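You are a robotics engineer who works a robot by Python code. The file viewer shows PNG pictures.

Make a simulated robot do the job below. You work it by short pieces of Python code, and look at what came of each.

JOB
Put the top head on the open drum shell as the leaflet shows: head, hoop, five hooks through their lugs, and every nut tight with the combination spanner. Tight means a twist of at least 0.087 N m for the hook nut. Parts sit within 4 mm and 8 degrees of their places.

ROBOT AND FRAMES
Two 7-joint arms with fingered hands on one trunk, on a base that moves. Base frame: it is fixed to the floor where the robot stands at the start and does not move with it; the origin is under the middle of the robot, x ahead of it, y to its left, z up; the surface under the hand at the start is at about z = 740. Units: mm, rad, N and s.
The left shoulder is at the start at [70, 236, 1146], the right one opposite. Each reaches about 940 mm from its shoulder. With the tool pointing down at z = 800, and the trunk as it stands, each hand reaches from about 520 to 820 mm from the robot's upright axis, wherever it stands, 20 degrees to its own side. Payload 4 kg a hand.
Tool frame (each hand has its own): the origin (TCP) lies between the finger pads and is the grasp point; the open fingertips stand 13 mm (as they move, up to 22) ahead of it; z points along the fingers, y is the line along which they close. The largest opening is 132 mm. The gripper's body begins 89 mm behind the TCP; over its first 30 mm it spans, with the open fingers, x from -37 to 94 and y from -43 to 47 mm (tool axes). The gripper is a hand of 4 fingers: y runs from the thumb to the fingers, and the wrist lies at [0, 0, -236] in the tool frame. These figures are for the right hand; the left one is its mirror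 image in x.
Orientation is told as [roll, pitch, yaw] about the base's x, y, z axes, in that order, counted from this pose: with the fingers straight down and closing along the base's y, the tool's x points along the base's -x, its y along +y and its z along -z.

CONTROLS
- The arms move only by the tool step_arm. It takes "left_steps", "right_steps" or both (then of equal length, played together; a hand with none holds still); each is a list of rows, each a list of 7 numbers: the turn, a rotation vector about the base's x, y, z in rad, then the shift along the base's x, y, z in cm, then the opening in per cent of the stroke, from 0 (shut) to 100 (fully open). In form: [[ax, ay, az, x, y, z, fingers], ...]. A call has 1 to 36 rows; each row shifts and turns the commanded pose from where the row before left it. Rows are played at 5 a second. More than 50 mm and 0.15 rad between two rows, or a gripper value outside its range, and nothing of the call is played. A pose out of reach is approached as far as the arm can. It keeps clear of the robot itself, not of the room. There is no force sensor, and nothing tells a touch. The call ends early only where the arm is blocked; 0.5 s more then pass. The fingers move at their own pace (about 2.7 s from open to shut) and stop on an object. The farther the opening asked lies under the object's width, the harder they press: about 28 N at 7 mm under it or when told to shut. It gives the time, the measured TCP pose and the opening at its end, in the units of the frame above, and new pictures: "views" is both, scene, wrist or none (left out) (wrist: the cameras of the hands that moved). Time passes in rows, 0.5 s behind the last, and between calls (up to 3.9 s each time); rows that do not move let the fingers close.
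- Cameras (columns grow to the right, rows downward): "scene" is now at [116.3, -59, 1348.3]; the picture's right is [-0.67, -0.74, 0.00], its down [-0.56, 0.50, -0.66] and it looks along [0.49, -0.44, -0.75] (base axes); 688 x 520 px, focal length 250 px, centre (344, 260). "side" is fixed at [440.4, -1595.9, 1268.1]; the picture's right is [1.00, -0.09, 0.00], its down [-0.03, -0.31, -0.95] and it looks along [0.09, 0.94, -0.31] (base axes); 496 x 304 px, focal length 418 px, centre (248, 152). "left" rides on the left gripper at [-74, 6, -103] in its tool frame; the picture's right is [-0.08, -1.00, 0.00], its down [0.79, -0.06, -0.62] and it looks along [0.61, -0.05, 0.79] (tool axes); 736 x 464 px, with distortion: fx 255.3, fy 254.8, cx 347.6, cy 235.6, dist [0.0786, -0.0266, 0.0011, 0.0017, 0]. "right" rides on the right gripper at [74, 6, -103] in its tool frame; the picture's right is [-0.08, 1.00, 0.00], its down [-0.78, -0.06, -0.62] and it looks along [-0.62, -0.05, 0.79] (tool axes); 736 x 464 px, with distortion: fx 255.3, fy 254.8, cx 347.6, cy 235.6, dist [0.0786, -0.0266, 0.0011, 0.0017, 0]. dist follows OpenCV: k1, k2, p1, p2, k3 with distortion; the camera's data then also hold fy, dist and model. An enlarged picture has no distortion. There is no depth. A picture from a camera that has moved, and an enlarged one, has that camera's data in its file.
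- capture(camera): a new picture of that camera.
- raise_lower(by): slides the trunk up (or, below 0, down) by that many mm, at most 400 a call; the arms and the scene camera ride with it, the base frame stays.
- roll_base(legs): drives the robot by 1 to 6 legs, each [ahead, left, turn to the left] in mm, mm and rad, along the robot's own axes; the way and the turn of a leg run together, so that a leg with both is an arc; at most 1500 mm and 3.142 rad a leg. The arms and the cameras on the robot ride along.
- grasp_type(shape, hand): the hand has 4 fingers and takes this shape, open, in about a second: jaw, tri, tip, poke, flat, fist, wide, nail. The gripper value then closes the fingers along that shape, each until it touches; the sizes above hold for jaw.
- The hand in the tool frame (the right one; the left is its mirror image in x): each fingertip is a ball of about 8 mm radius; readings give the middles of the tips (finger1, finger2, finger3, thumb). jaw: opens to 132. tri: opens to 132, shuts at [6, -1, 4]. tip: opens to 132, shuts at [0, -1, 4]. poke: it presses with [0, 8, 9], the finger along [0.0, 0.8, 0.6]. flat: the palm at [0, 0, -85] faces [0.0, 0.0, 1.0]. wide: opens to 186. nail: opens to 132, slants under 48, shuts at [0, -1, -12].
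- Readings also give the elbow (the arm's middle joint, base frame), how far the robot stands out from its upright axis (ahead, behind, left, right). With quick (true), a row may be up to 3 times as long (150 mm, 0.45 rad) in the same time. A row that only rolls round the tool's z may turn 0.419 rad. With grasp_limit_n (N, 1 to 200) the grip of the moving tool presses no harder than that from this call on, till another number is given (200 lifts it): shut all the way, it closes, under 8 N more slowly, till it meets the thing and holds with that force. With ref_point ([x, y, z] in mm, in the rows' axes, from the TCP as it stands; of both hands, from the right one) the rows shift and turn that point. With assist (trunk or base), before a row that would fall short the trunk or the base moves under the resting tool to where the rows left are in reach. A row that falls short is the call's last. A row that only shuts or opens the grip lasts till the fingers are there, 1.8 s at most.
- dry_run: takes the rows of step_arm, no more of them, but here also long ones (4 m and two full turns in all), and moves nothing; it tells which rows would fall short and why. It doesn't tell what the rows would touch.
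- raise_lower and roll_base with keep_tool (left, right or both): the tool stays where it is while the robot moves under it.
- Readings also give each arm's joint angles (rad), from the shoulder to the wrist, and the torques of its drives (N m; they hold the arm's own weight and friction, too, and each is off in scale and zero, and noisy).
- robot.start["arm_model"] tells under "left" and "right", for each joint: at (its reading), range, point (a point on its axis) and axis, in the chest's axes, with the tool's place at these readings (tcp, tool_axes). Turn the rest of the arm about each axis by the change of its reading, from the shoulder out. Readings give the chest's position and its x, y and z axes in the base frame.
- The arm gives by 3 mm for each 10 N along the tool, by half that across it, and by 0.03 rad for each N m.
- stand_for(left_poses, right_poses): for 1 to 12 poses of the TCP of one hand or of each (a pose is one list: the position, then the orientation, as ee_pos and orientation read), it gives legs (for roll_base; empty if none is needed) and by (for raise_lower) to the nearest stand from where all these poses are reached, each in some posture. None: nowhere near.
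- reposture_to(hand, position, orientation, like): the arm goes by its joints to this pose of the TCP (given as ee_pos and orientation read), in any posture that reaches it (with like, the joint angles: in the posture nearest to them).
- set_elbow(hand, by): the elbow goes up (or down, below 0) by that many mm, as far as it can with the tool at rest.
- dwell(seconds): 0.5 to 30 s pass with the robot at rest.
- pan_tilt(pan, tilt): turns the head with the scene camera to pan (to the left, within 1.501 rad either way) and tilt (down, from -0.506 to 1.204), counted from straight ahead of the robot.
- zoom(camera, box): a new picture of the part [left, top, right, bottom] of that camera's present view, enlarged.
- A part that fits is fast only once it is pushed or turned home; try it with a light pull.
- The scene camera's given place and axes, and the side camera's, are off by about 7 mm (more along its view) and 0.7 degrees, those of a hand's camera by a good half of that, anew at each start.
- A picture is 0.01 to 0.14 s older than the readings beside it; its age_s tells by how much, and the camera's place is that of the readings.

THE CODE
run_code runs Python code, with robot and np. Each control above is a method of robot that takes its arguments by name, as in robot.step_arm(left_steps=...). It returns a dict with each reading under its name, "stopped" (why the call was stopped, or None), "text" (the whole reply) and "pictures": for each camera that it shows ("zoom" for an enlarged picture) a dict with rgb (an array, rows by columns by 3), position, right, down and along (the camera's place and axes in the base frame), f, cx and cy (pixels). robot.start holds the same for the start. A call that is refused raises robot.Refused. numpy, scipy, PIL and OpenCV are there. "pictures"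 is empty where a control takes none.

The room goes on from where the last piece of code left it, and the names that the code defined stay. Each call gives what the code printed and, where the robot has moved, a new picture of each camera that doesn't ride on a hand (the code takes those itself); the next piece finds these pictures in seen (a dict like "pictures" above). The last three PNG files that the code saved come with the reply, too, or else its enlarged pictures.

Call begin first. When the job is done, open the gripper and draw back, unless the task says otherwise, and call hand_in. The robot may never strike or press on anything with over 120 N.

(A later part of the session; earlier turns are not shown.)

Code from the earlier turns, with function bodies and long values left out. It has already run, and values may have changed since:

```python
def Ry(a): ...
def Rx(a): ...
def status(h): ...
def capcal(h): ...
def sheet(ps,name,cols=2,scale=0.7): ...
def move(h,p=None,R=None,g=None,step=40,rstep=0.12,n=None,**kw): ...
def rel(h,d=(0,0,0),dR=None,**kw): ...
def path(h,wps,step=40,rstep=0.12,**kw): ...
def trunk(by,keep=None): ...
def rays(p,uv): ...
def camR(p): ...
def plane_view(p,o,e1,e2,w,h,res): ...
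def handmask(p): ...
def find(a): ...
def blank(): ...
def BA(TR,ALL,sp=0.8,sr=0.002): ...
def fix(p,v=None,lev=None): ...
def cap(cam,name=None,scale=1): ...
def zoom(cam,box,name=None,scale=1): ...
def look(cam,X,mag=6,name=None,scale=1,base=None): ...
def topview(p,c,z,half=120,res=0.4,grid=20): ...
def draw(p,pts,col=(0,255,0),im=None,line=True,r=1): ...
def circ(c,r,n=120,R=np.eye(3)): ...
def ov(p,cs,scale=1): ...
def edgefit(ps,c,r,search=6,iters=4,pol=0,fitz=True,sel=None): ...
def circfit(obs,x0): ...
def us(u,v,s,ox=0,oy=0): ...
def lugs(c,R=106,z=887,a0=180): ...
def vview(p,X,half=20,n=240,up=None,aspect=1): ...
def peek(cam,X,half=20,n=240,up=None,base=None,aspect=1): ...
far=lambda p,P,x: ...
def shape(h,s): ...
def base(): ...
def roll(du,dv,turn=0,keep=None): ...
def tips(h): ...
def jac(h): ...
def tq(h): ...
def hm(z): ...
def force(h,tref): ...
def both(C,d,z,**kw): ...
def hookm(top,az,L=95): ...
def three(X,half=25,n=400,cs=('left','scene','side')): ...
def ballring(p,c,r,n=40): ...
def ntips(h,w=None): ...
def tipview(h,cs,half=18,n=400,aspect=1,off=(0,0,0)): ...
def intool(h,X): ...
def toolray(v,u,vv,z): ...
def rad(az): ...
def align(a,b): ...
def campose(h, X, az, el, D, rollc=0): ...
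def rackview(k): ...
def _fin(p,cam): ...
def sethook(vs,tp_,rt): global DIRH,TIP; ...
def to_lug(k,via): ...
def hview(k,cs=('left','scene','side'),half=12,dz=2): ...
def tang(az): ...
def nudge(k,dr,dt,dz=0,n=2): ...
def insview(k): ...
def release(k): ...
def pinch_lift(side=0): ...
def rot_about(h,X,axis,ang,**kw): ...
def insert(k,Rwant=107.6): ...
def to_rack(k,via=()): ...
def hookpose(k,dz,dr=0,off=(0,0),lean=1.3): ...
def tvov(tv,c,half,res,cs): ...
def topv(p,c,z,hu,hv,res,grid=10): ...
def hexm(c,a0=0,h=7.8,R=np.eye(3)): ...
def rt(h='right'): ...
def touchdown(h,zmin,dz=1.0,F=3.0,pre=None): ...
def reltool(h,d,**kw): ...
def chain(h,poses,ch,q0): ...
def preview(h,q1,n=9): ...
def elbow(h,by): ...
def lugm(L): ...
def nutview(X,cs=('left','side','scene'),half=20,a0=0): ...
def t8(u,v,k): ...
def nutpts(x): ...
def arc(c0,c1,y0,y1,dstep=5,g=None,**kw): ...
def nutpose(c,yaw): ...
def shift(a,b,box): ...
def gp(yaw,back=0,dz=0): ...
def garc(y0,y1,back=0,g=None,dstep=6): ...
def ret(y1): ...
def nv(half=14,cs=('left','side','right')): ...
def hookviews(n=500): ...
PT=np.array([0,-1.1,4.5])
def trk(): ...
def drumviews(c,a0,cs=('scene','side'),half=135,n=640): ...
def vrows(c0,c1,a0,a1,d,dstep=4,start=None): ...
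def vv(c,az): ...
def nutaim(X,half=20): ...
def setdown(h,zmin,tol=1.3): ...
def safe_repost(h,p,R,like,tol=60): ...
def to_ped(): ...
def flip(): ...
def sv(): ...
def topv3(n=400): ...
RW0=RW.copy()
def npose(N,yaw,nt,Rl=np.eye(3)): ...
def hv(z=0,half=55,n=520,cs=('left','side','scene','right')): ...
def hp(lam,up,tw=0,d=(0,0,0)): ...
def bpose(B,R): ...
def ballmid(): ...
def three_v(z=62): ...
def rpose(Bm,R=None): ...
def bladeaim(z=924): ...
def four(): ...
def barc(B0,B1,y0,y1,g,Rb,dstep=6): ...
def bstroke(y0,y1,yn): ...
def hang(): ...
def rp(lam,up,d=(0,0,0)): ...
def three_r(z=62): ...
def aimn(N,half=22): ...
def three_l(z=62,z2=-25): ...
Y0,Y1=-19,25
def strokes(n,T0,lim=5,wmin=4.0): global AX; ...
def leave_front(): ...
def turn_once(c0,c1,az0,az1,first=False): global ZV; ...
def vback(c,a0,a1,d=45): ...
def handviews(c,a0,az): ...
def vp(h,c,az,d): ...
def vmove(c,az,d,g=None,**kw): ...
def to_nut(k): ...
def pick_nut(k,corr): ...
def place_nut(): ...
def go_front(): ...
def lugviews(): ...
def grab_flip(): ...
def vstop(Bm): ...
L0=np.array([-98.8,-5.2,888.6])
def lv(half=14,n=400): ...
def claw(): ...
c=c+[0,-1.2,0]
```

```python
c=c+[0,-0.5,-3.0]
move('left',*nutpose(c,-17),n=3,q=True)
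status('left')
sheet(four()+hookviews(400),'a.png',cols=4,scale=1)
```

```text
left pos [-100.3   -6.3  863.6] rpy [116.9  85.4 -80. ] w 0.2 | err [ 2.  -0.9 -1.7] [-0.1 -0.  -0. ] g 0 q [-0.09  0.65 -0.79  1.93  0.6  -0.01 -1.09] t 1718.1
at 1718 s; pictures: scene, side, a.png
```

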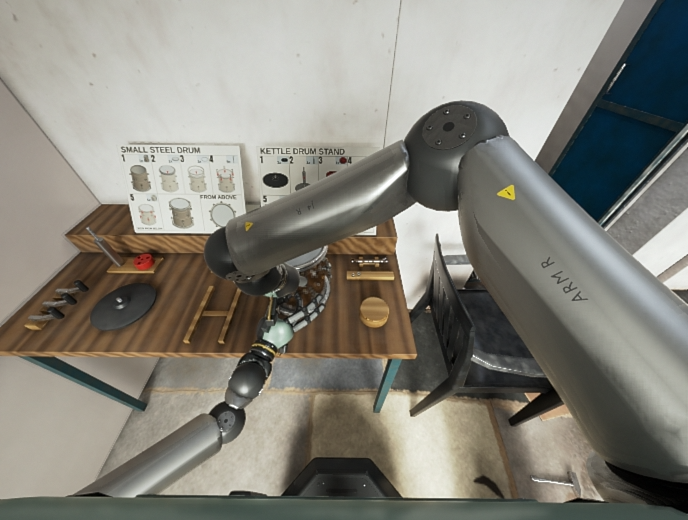

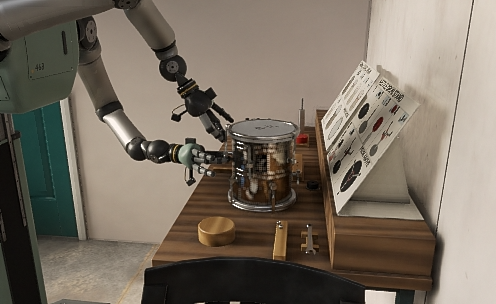

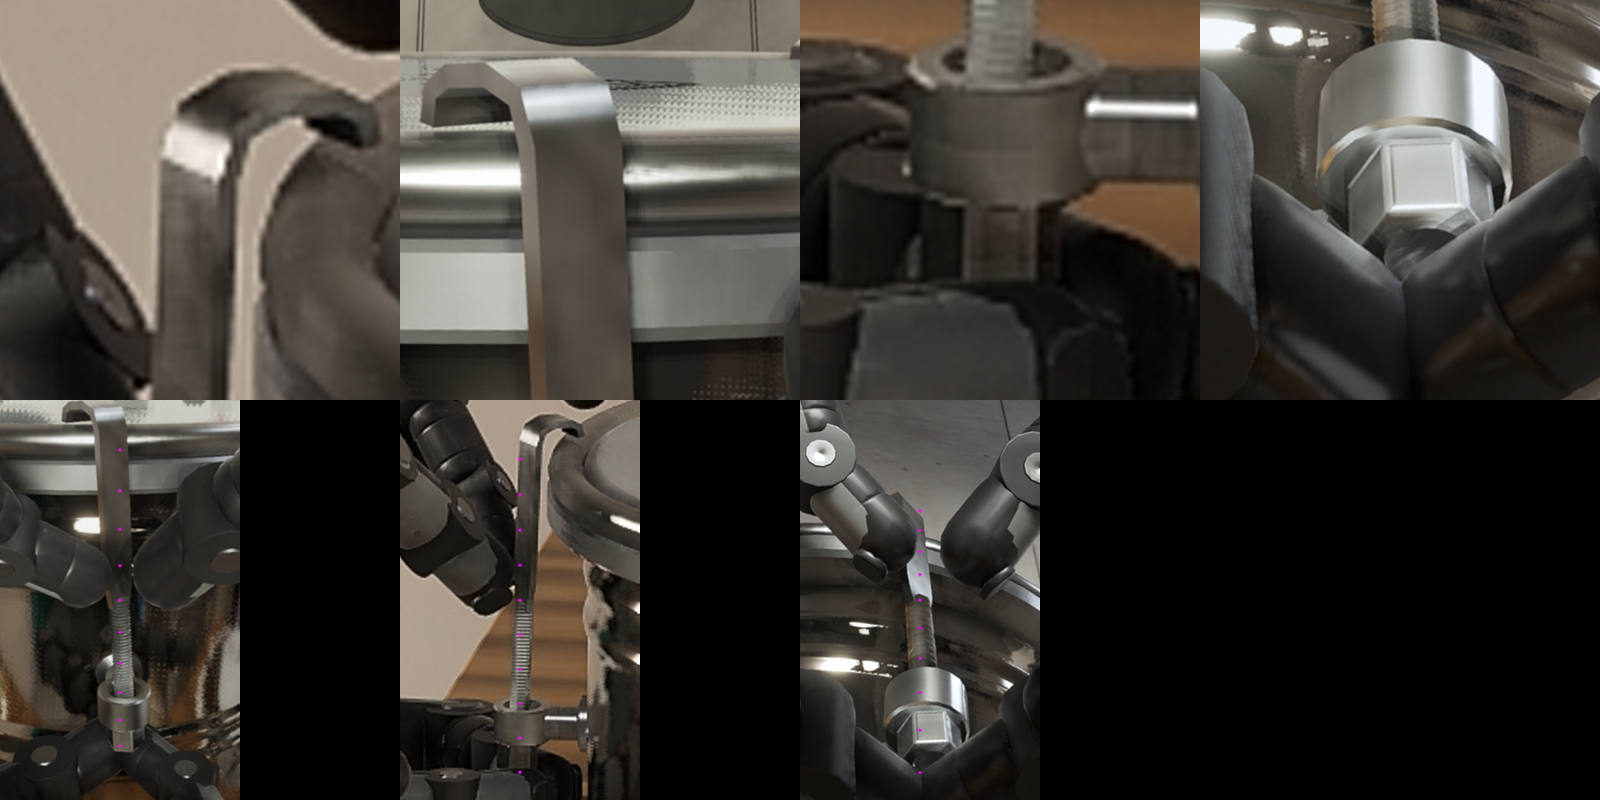

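```python
rel('right',[4.5,0.5,0],n=3,q=True)
rel('left',[0,0,-0.7],n=2,q=True)
status('left')
sheet(four()+hookviews(400),'a.png',cols=4,scale=1)
```

```text
left pos [-100.2   -6.2  863.7] rpy [116.9  85.5 -80. ] w 0.0 | err [ 2.1 -0.8 -0.9] [-0. -0.  0.] g 0 q [-0.09  0.65 -0.79  1.93  0.6  -0.01 -1.09] t 1719.7
at 1720 s; pictures: scene, side, a.png
```

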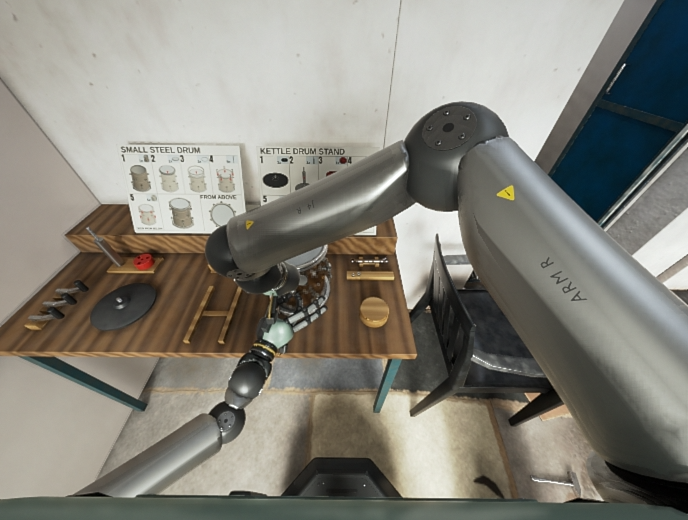

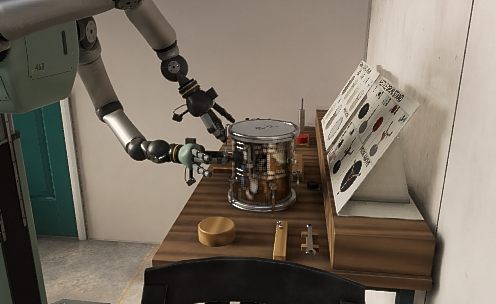

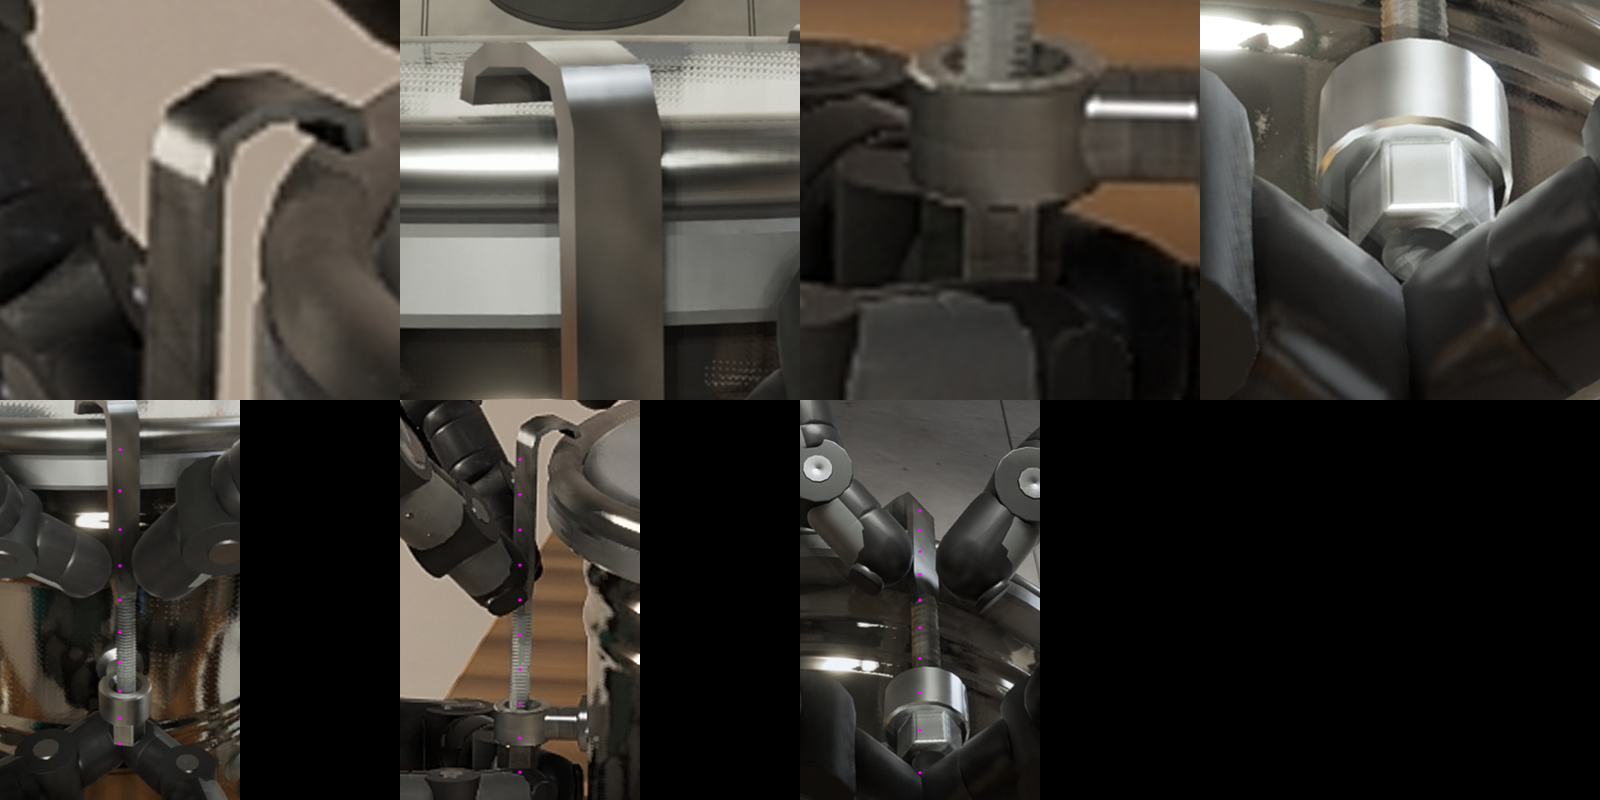

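```python
status('right')
rel('right',[-8,0,0],n=3,q=True)
move('right',g=0,n=3,q=True)
rel('right',[3,0,0],n=2,q=True)
status('right'); status('left')
sheet(four()+hookviews(400),'a.png',cols=4,scale=1)
```

```text
right pos [-107.5   -6.2  934.6] rpy [ -0.2 -35.    0.4] w 6.3 | err [-1.4 -2.1  1. ] [-0.2  0.   0.3] g 4 q [ 1.94 -0.3  -2.01  1.57 -1.2  -0.24  1.87] t 1719.7
right pos [-112.5   -4.2  933.4] rpy [ -0.2 -35.    0.4] w 0.0 | err [-1.3 -0.1 -0.2] [-0.2  0.   0.3] g 0 q [ 1.94 -0.3  -2.    1.58 -1.21 -0.24  1.89] t 1722.8
left pos [-100.2   -6.2  863.7] rpy [116.9  85.5 -80. ] w 0.0 | err [ 2.1 -0.8 -0.9] [-0. -0. -0.] g 0 q [-0.09  0.65 -0.79  1.93  0.6  -0.01 -1.09] t 1722.8
at 1723 s; pictures: scene, side, a.png
```

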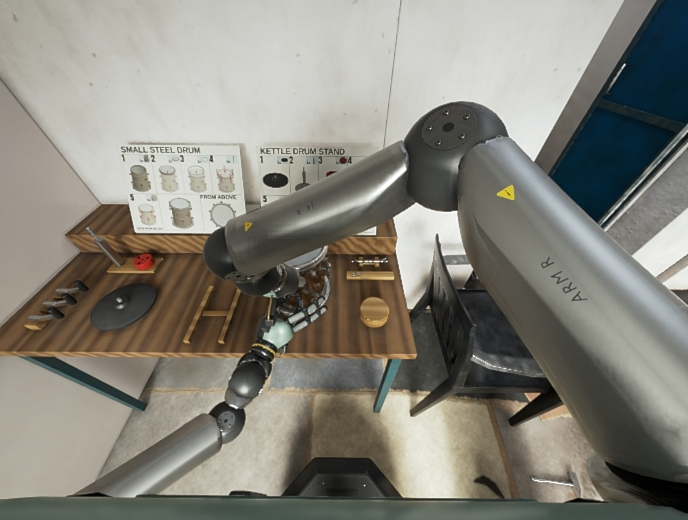

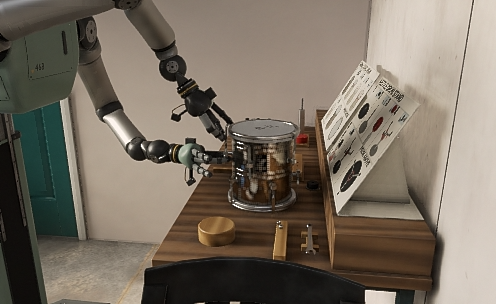

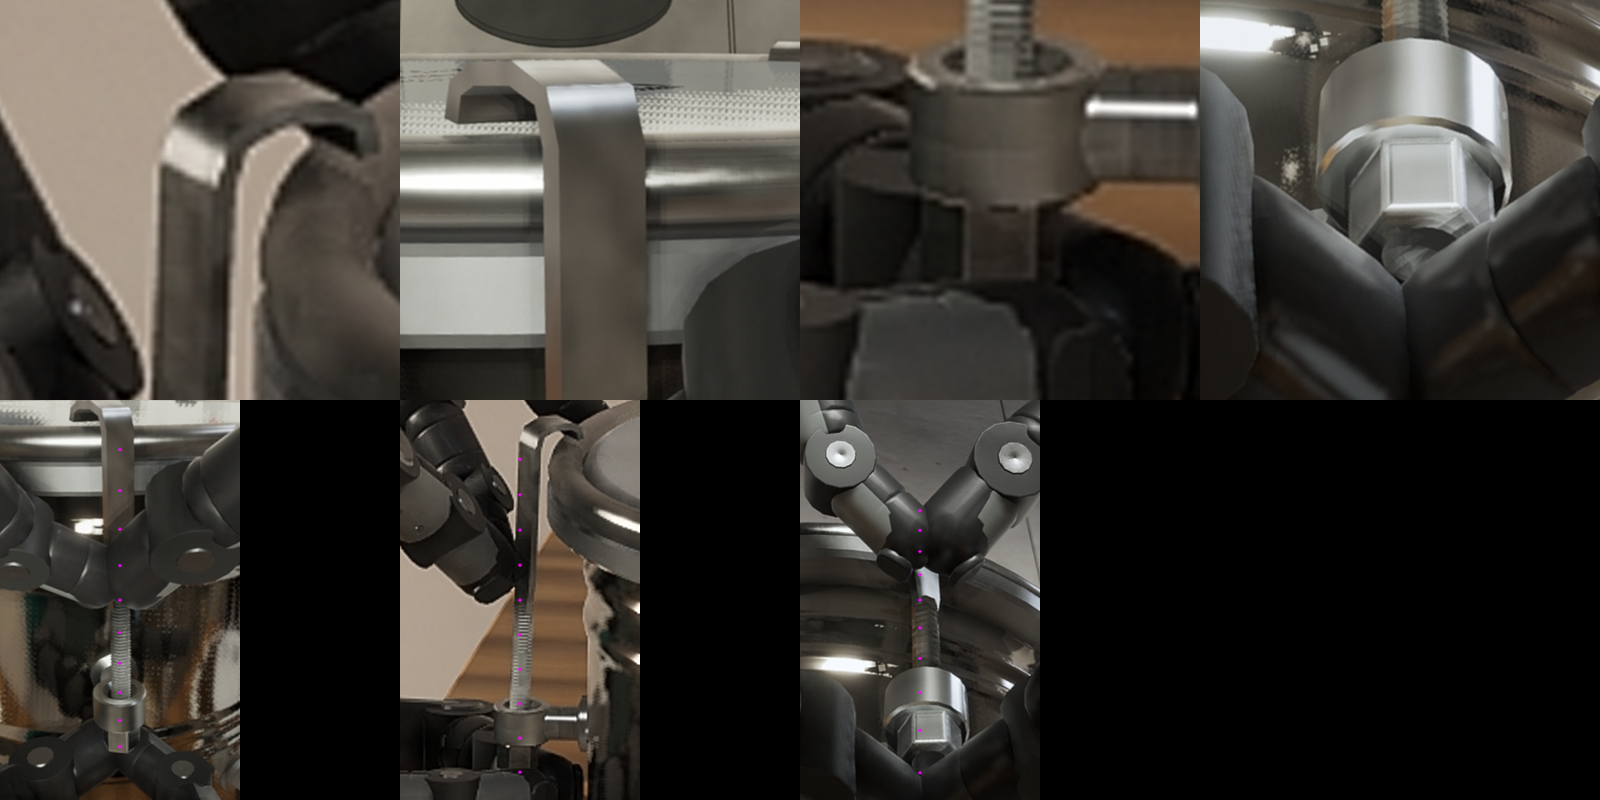

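```python
rel('left',[0,0,-1.0],n=2,q=True)
rel('right',[2,0,0],n=2,q=True)
status('right'); status('left')
sheet(four()+hookviews(400),'a.png',cols=4,scale=1)
```

```text
right pos [-110.5   -4.2  935. ] rpy [ -0.2 -35.    0.4] w 0.0 | err [-1.4 -0.1  1.4] [-0.2  0.   0.3] g 0 q [ 1.94 -0.3  -2.    1.58 -1.21 -0.24  1.88] t 1724.0
left pos [-100.5   -6.   863.4] rpy [117.   85.5 -79.8] w 0.0 | err [ 1.9 -0.6 -0.2] [-0.  -0.   0.1] g 0 q [-0.09  0.65 -0.79  1.92  0.6  -0.01 -1.09] t 1724.0
at 1724 s; pictures: scene, side, a.png
```

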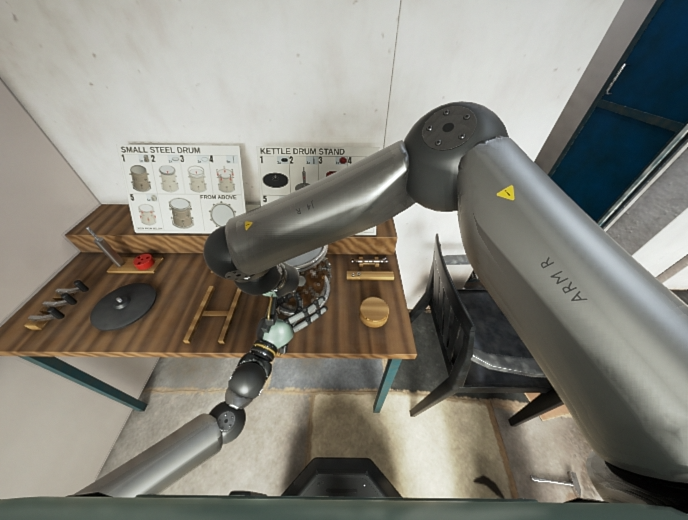

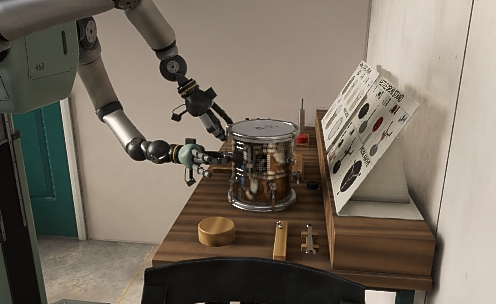

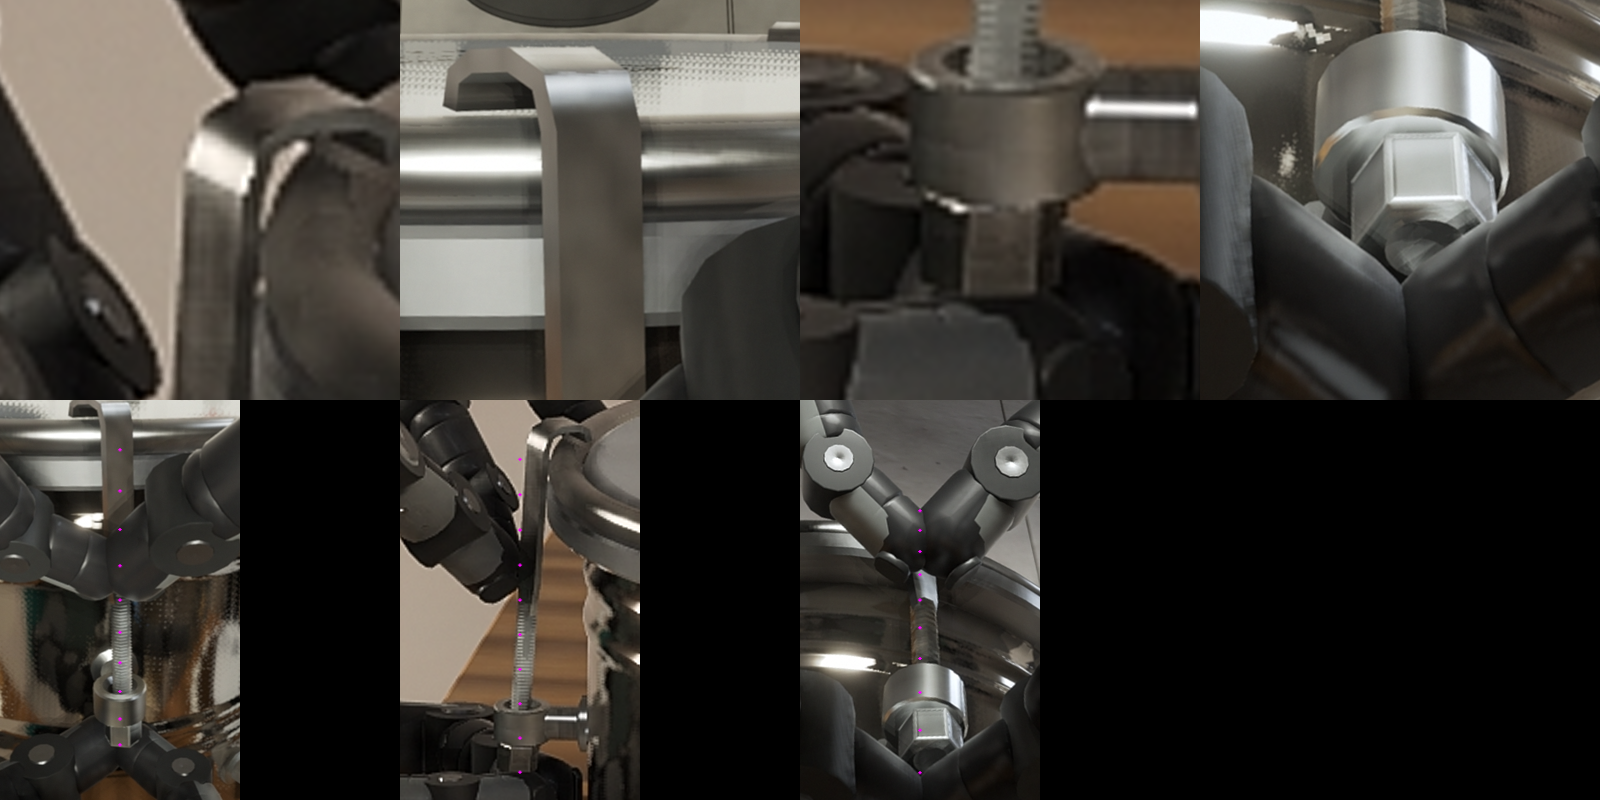

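```python
rel('left',[0,0,-1.8],n=3,q=True)
a=four()
rel('left',[0,0,-1.8],n=3,q=True)
status('left')
sheet(a+four(),'a.png',cols=4,scale=1)
```

```text
left pos [-101.6   -4.9  860.1] rpy [117.1  85.4 -79.7] w 0.0 | err [0.7 0.4 0.1] [-0.1 -0.1  0.1] g 0 q [-0.09  0.64 -0.79  1.91  0.6   0.   -1.09] t 1725.9
at 1726 s; pictures: scene, side, a.png
```

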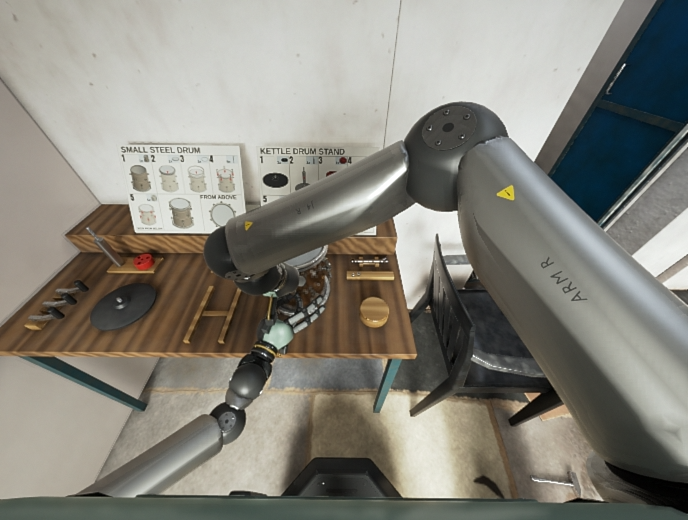

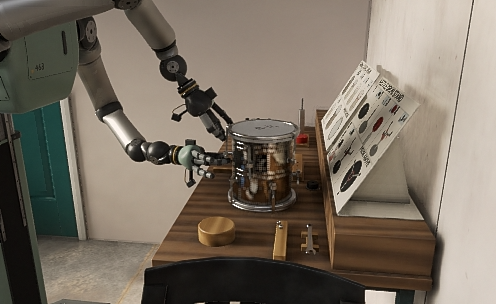

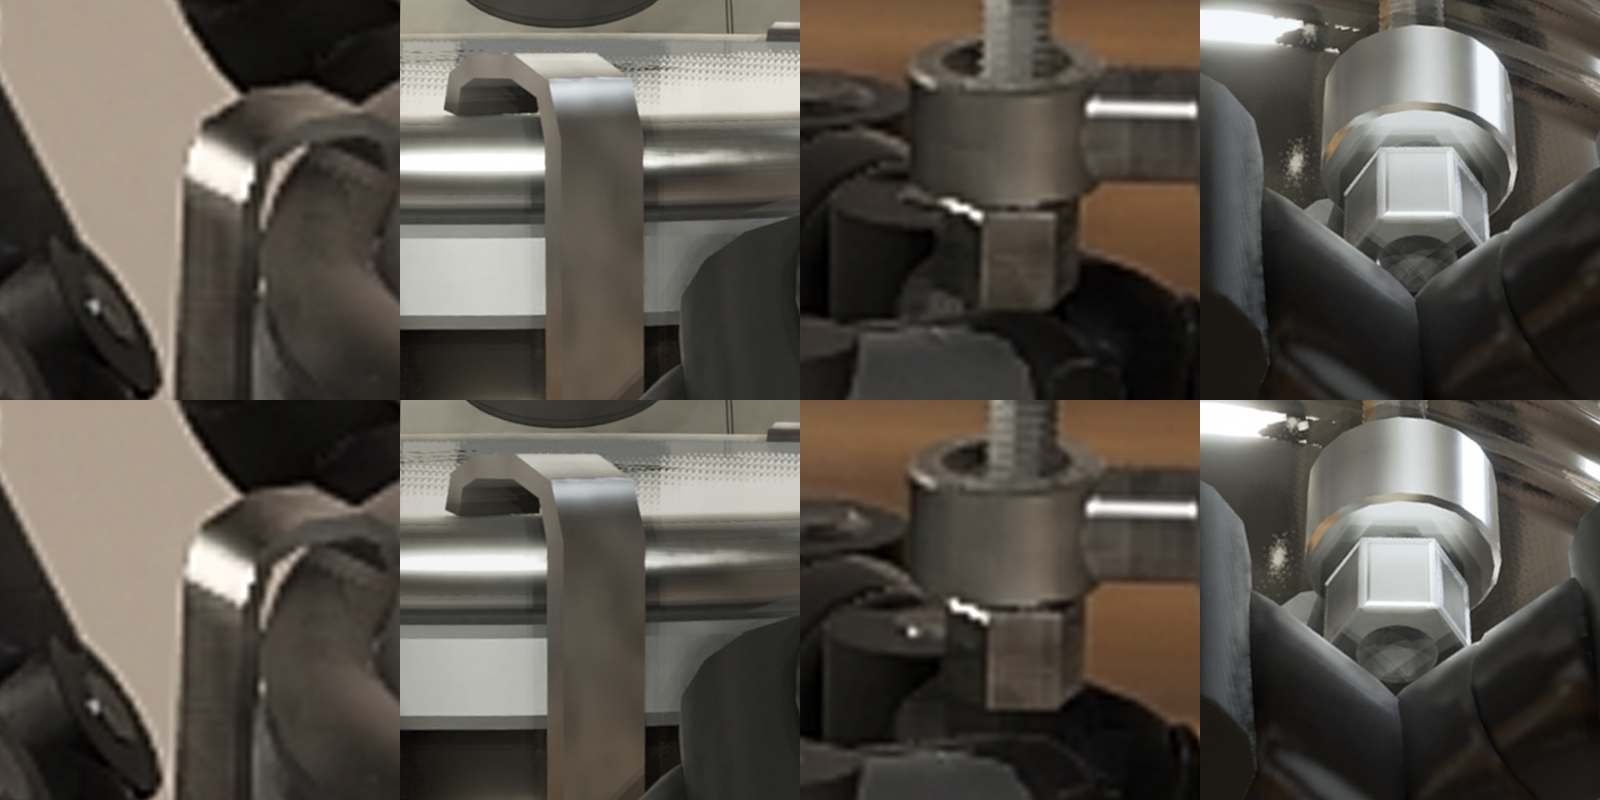

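```python
rel('left',[0,0,-1.5],n=1,q=True)
move('left',g=12,n=3,q=True)
RW=RW0
AX=L0+[-1,0.3,0]; AX[2]=871.8
print(AX, Y0,Y1,PT)
p,R=gp(Y0,4)
move('left',p+[0,0,-10],R,n=3,q=True)
path('left',[(*gp(Y0,4),12,3),(*gp(Y0,1.5),12,1),(*gp(Y0),12,2)],q=True)
status('left')
print(ntips('left'))
sheet(four()+nv(),'a.png',cols=4,scale=1)
```

```text
[-99.8  -4.9 871.8] -19 25 [ 0.  -1.1  4.5]
left pos [-103.4   -3.8  872.2] rpy [177.7  85.8 -21.1] w 15.6 | err [0.8 0.9 0.9] [-0.2 -0.1  0.1] g 12 q [-0.09  0.68 -0.8   1.92  0.6   0.04 -1.13] t 1730.3
[[-104.03   -20.096  872.586]
 [ -93.805   11.706  872.447]]
at 1730 s; pictures: scene, side, a.png
```

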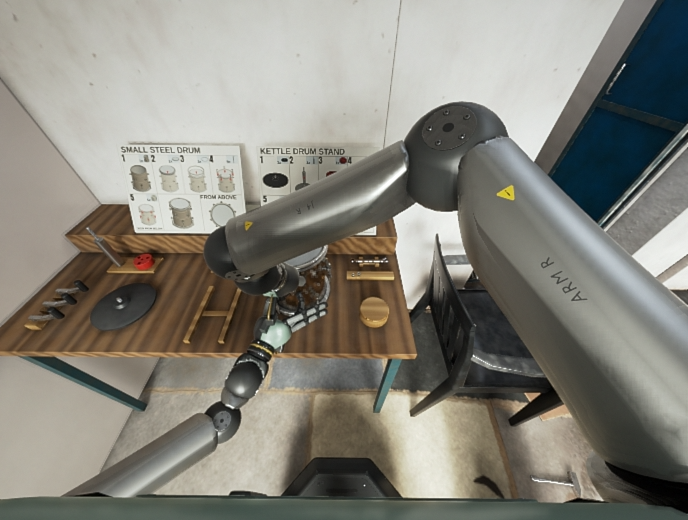

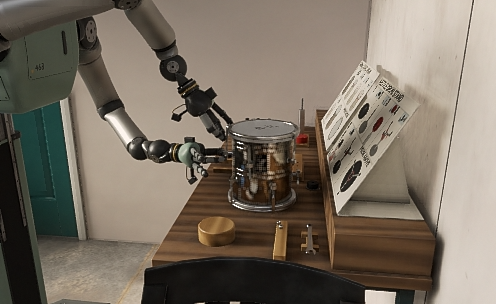

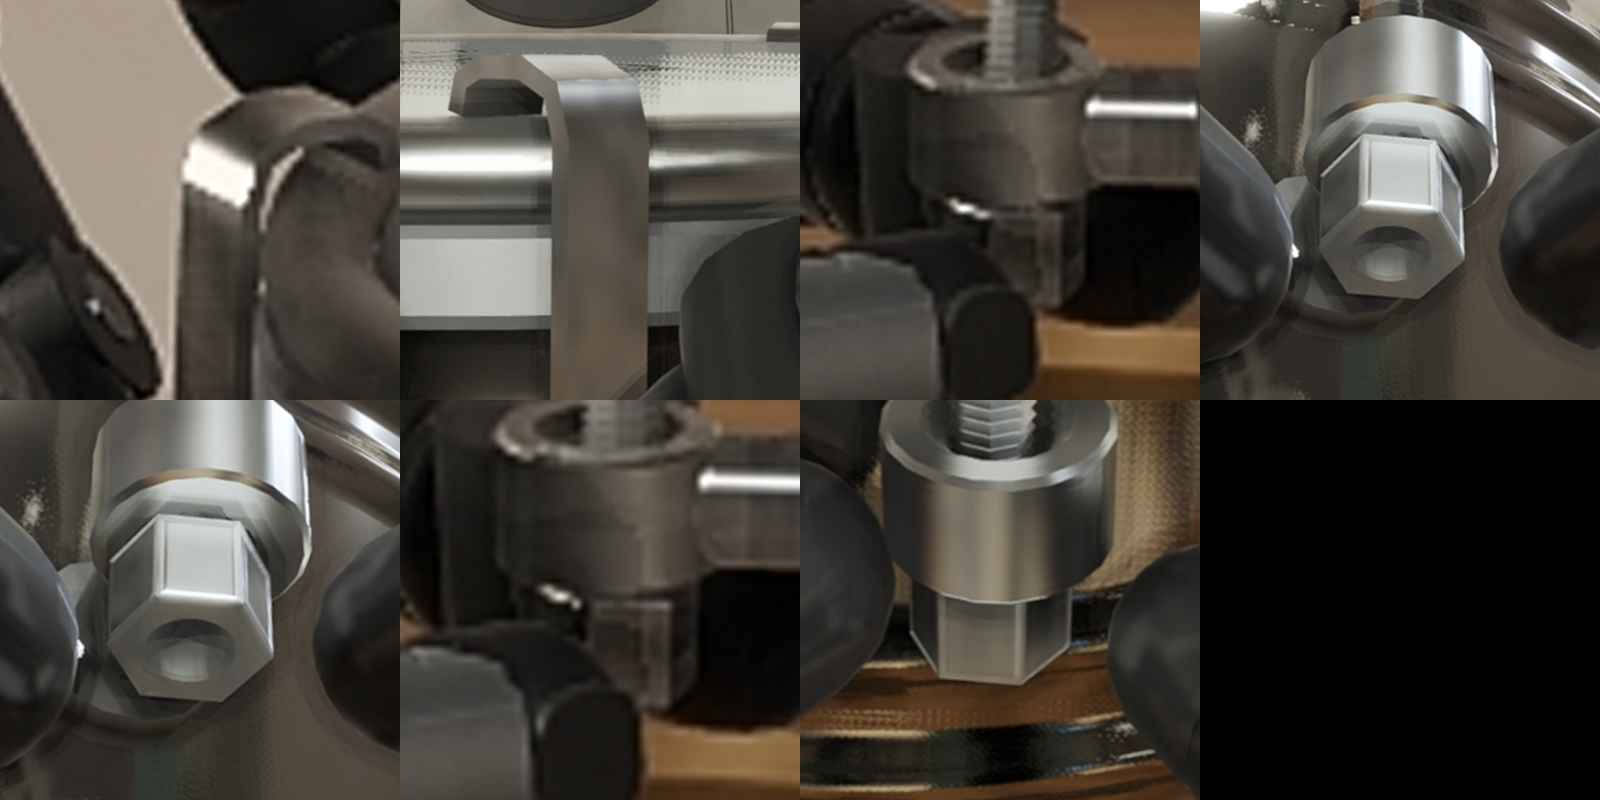

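```python
AX=AX+[0.7,-0.5,0.8]
path('left',[(*gp(-8),12,3),(None,None,0,1),(None,None,0,2)],q=True,grasp_limit_n=5)
status('left')
a=four()
AX=AX+[0,0,-2.0]
path('left',[(*gp(-12),0,2),(*gp(-16),0,2)],q=True)
status('left')
sheet(a+four(),'a.png',cols=4,scale=1)
```

```text
left pos [-102.8   -6.5  873.2] rpy [175.1  85.9 -12.8] w 7.9 | err [ 0.8 -0.6  1. ] [-0.3  0.   0.1] g 0 q [-0.12  0.52 -0.81  1.92  0.75 -0.02 -1.3 ] t 1732.8
left pos [-102.3   -5.4  870. ] rpy [176.1  86.1 -19.8] w 7.8 | err [ 1.3  0.  -0.1] [-0.2  0.2  0.1] g 0 q [-0.1   0.63 -0.8   1.92  0.64  0.02 -1.18] t 1734.1
at 1734 s; pictures: scene, side, a.png
```

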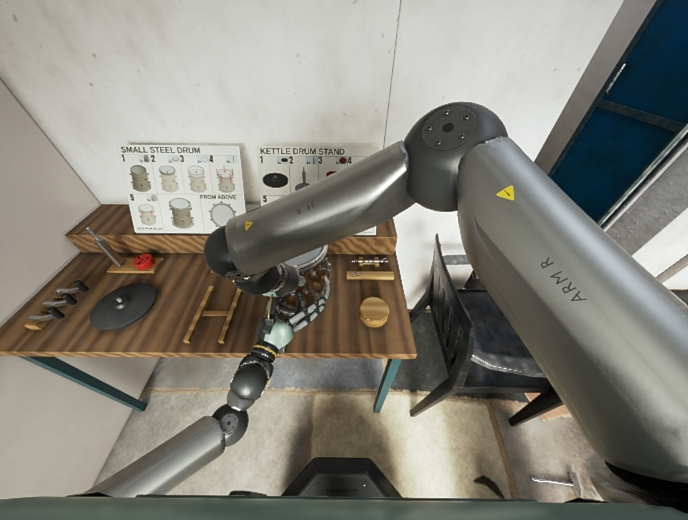

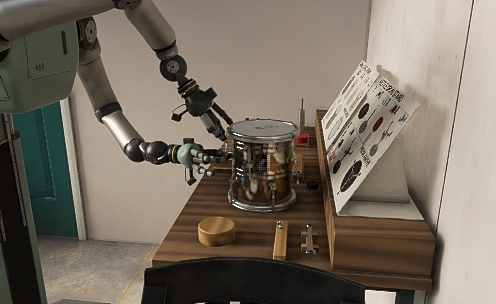

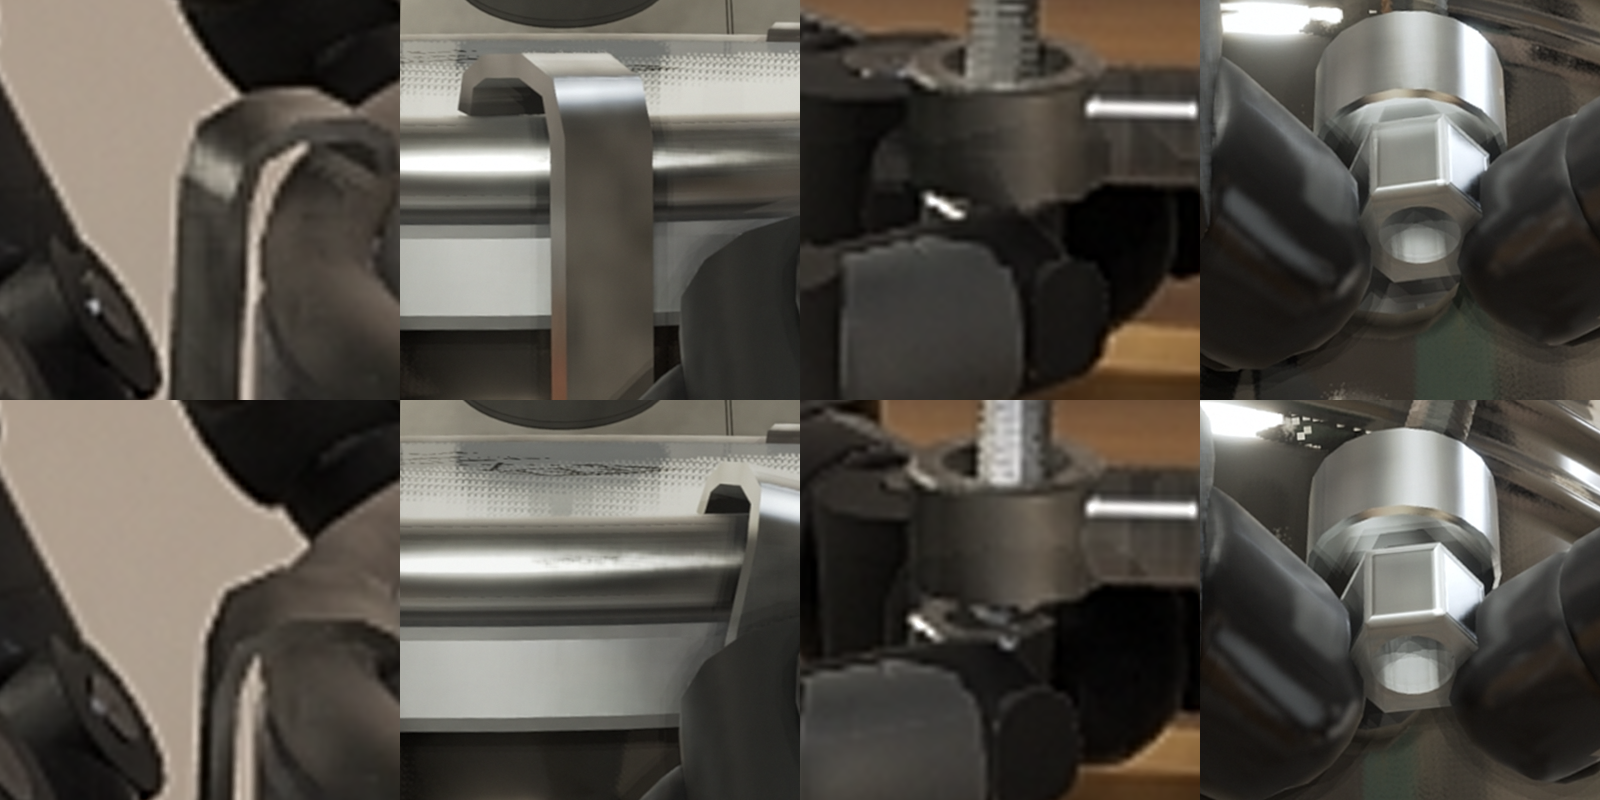

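```python
sheet(hookviews(600)+[peek('right',L0+[3,-8,66],25,600)],'a.png',cols=4,scale=1); status('right')
```

```text
right pos [-110.6   -4.1  934.9] rpy [ -0.2 -35.    0.4] w 0.0 | err [-1.5 -0.   1.3] [-0.2  0.   0.3] g 0 q [ 1.94 -0.3  -2.    1.58 -1.21 -0.24  1.88] t 1734.1
at 1734 s; pictures: none, as the robot has not moved
```

View /tmp/a.png

```text
The path /tmp/a.png does not exist. Please provide a valid path.
```

```python
import os
print(os.getcwd())
vs=hookviews(600)+[peek('right',L0+[3,-8,66],25,600)]
sheet(vs,'b.png',cols=4,scale=1)
```

```text
/workdir/runs/start0
at 1734 s; pictures: none, as the robot has not moved
```

View /workdir/runs/start0/b.png

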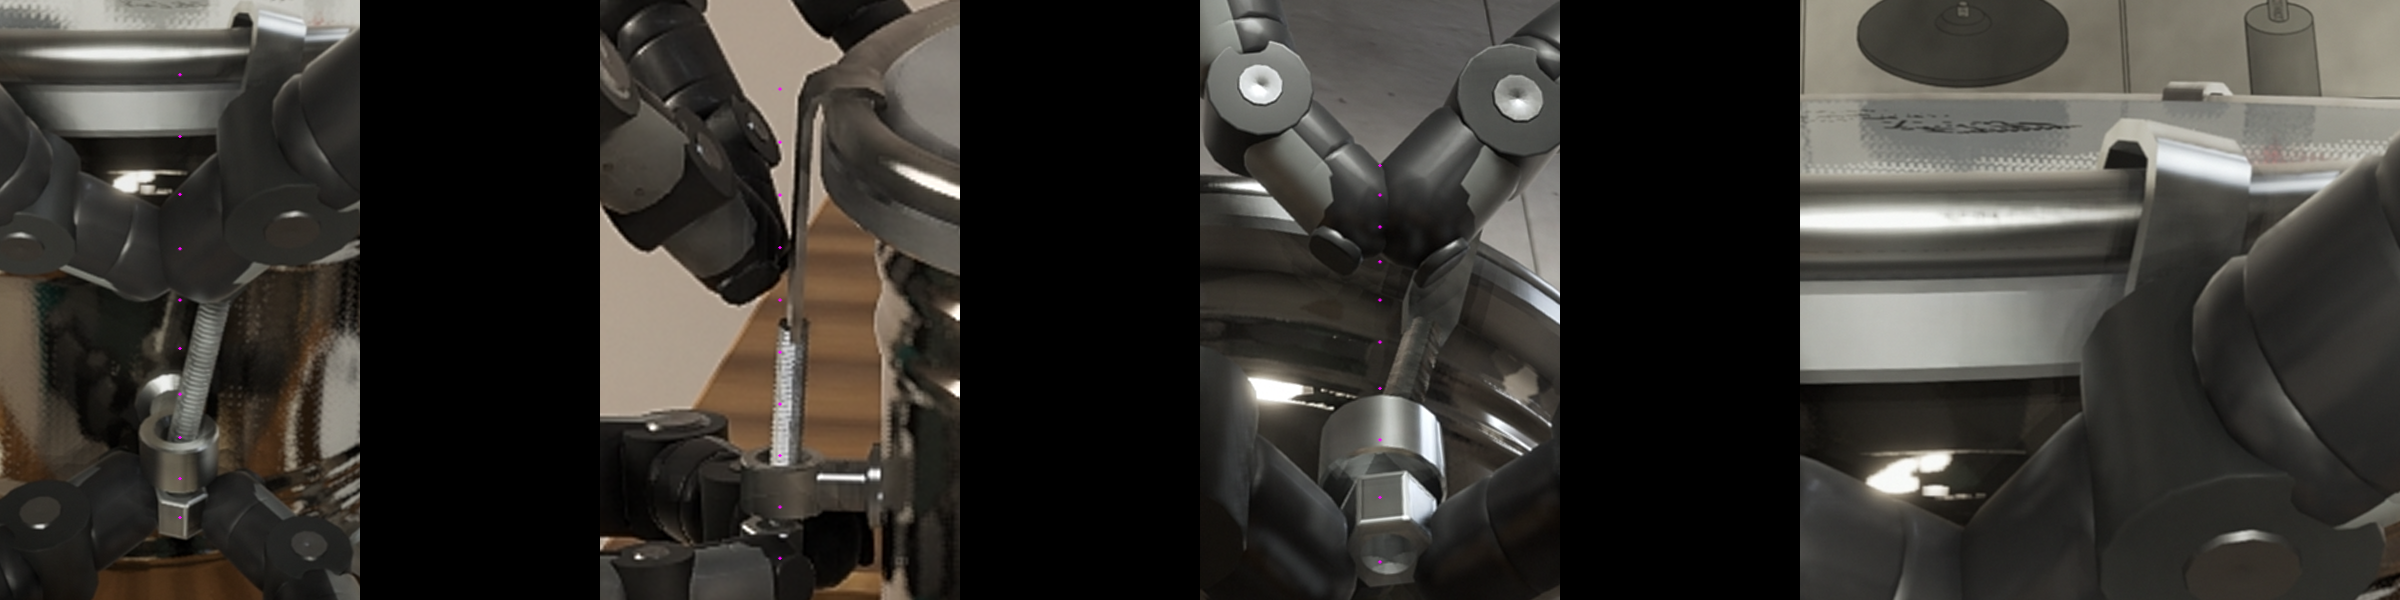

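```python
AX=AX+[0,-1.2,1.0]
path('left',[(*gp(-16),0,3)],q=True)
status('left')
sheet(four()+hookviews(400),'a.png',cols=4,scale=1)
```

```text
left pos [-102.9   -6.6  870.4] rpy [175.9  86.  -20. ] w 7.8 | err [ 0.7  0.1 -0.7] [-0.3  0.1  0.1] g 0 q [-0.1   0.63 -0.8   1.92  0.64  0.02 -1.18] t 1734.9
at 1735 s; pictures: scene, side, a.png
```

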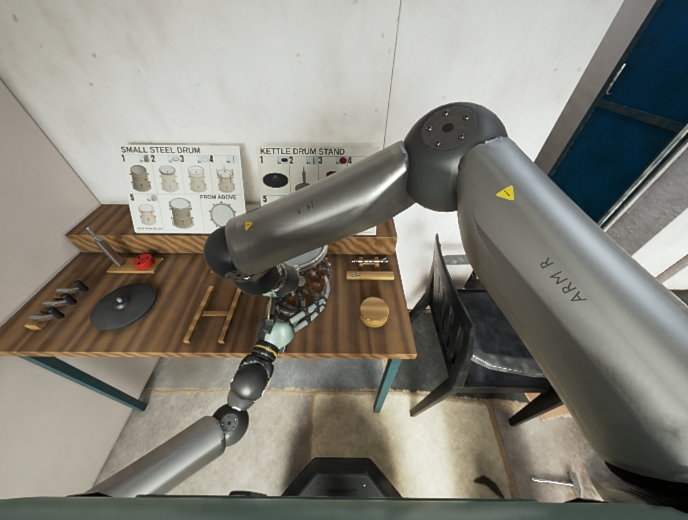

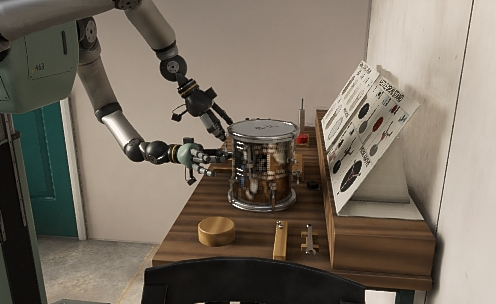

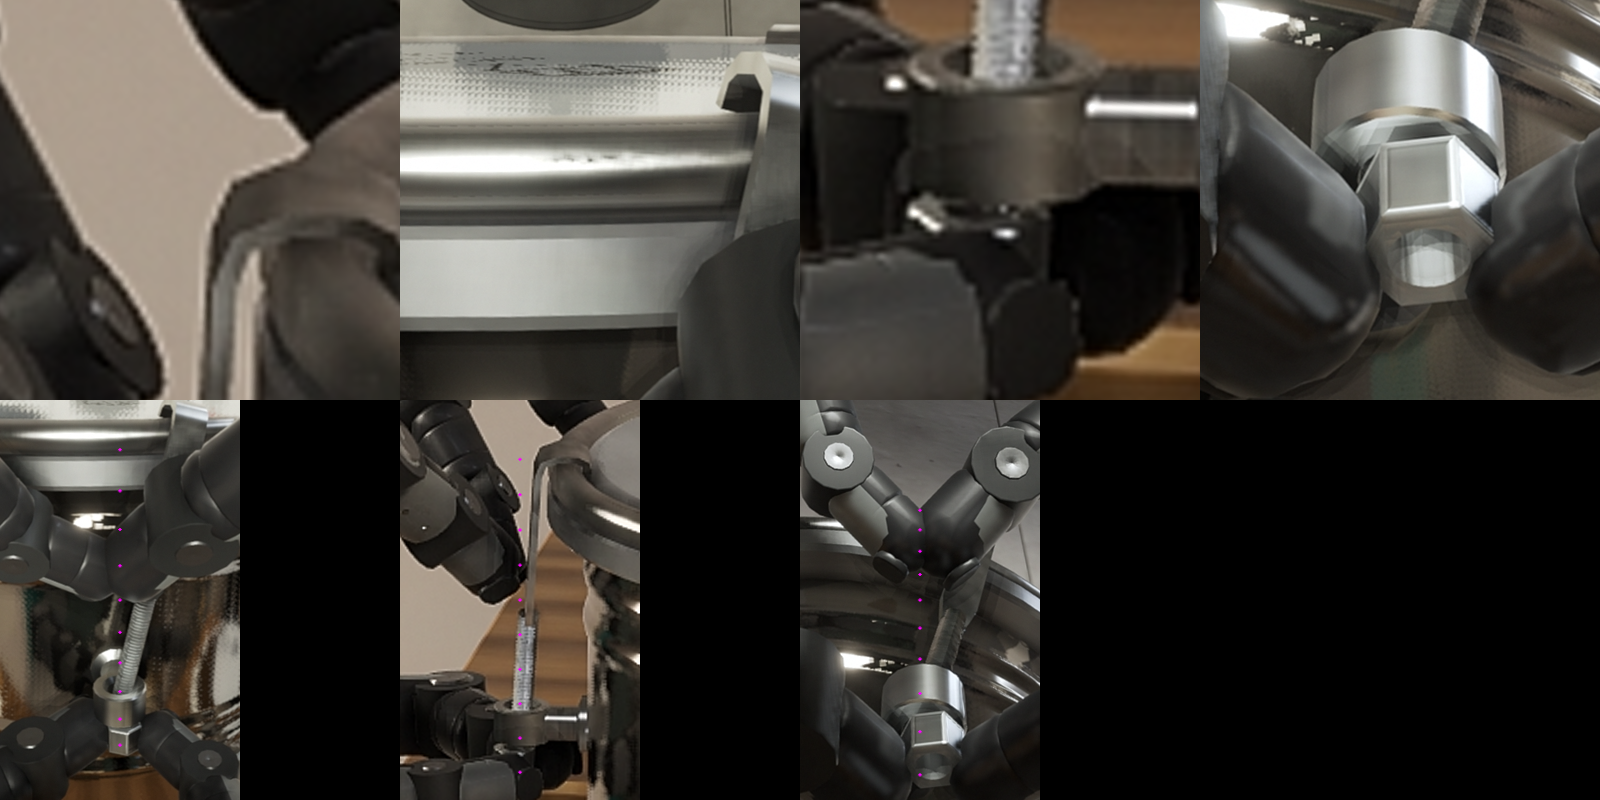

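```python
path('left',[(None,None,12,3)],q=True)
rel('right',[-5,0,0],n=2,q=True)
move('right',g=11,n=3,q=True)
rel('right',[0,-10,0],n=3,q=True)
status('right')
sheet(bladeaim(930)+hookviews(400),'a.png',cols=3,scale=1)
```

```text
right pos [-115.4  -14.6  934.7] rpy [ -0.2 -35.    0.4] w 15.3 | err [-1.3 -0.5  1.1] [-0.2  0.   0.3] g 11 q [ 1.94 -0.27 -2.    1.62 -1.22 -0.25  1.9 ] t 1739.9
at 1740 s; pictures: scene, side, a.png
```

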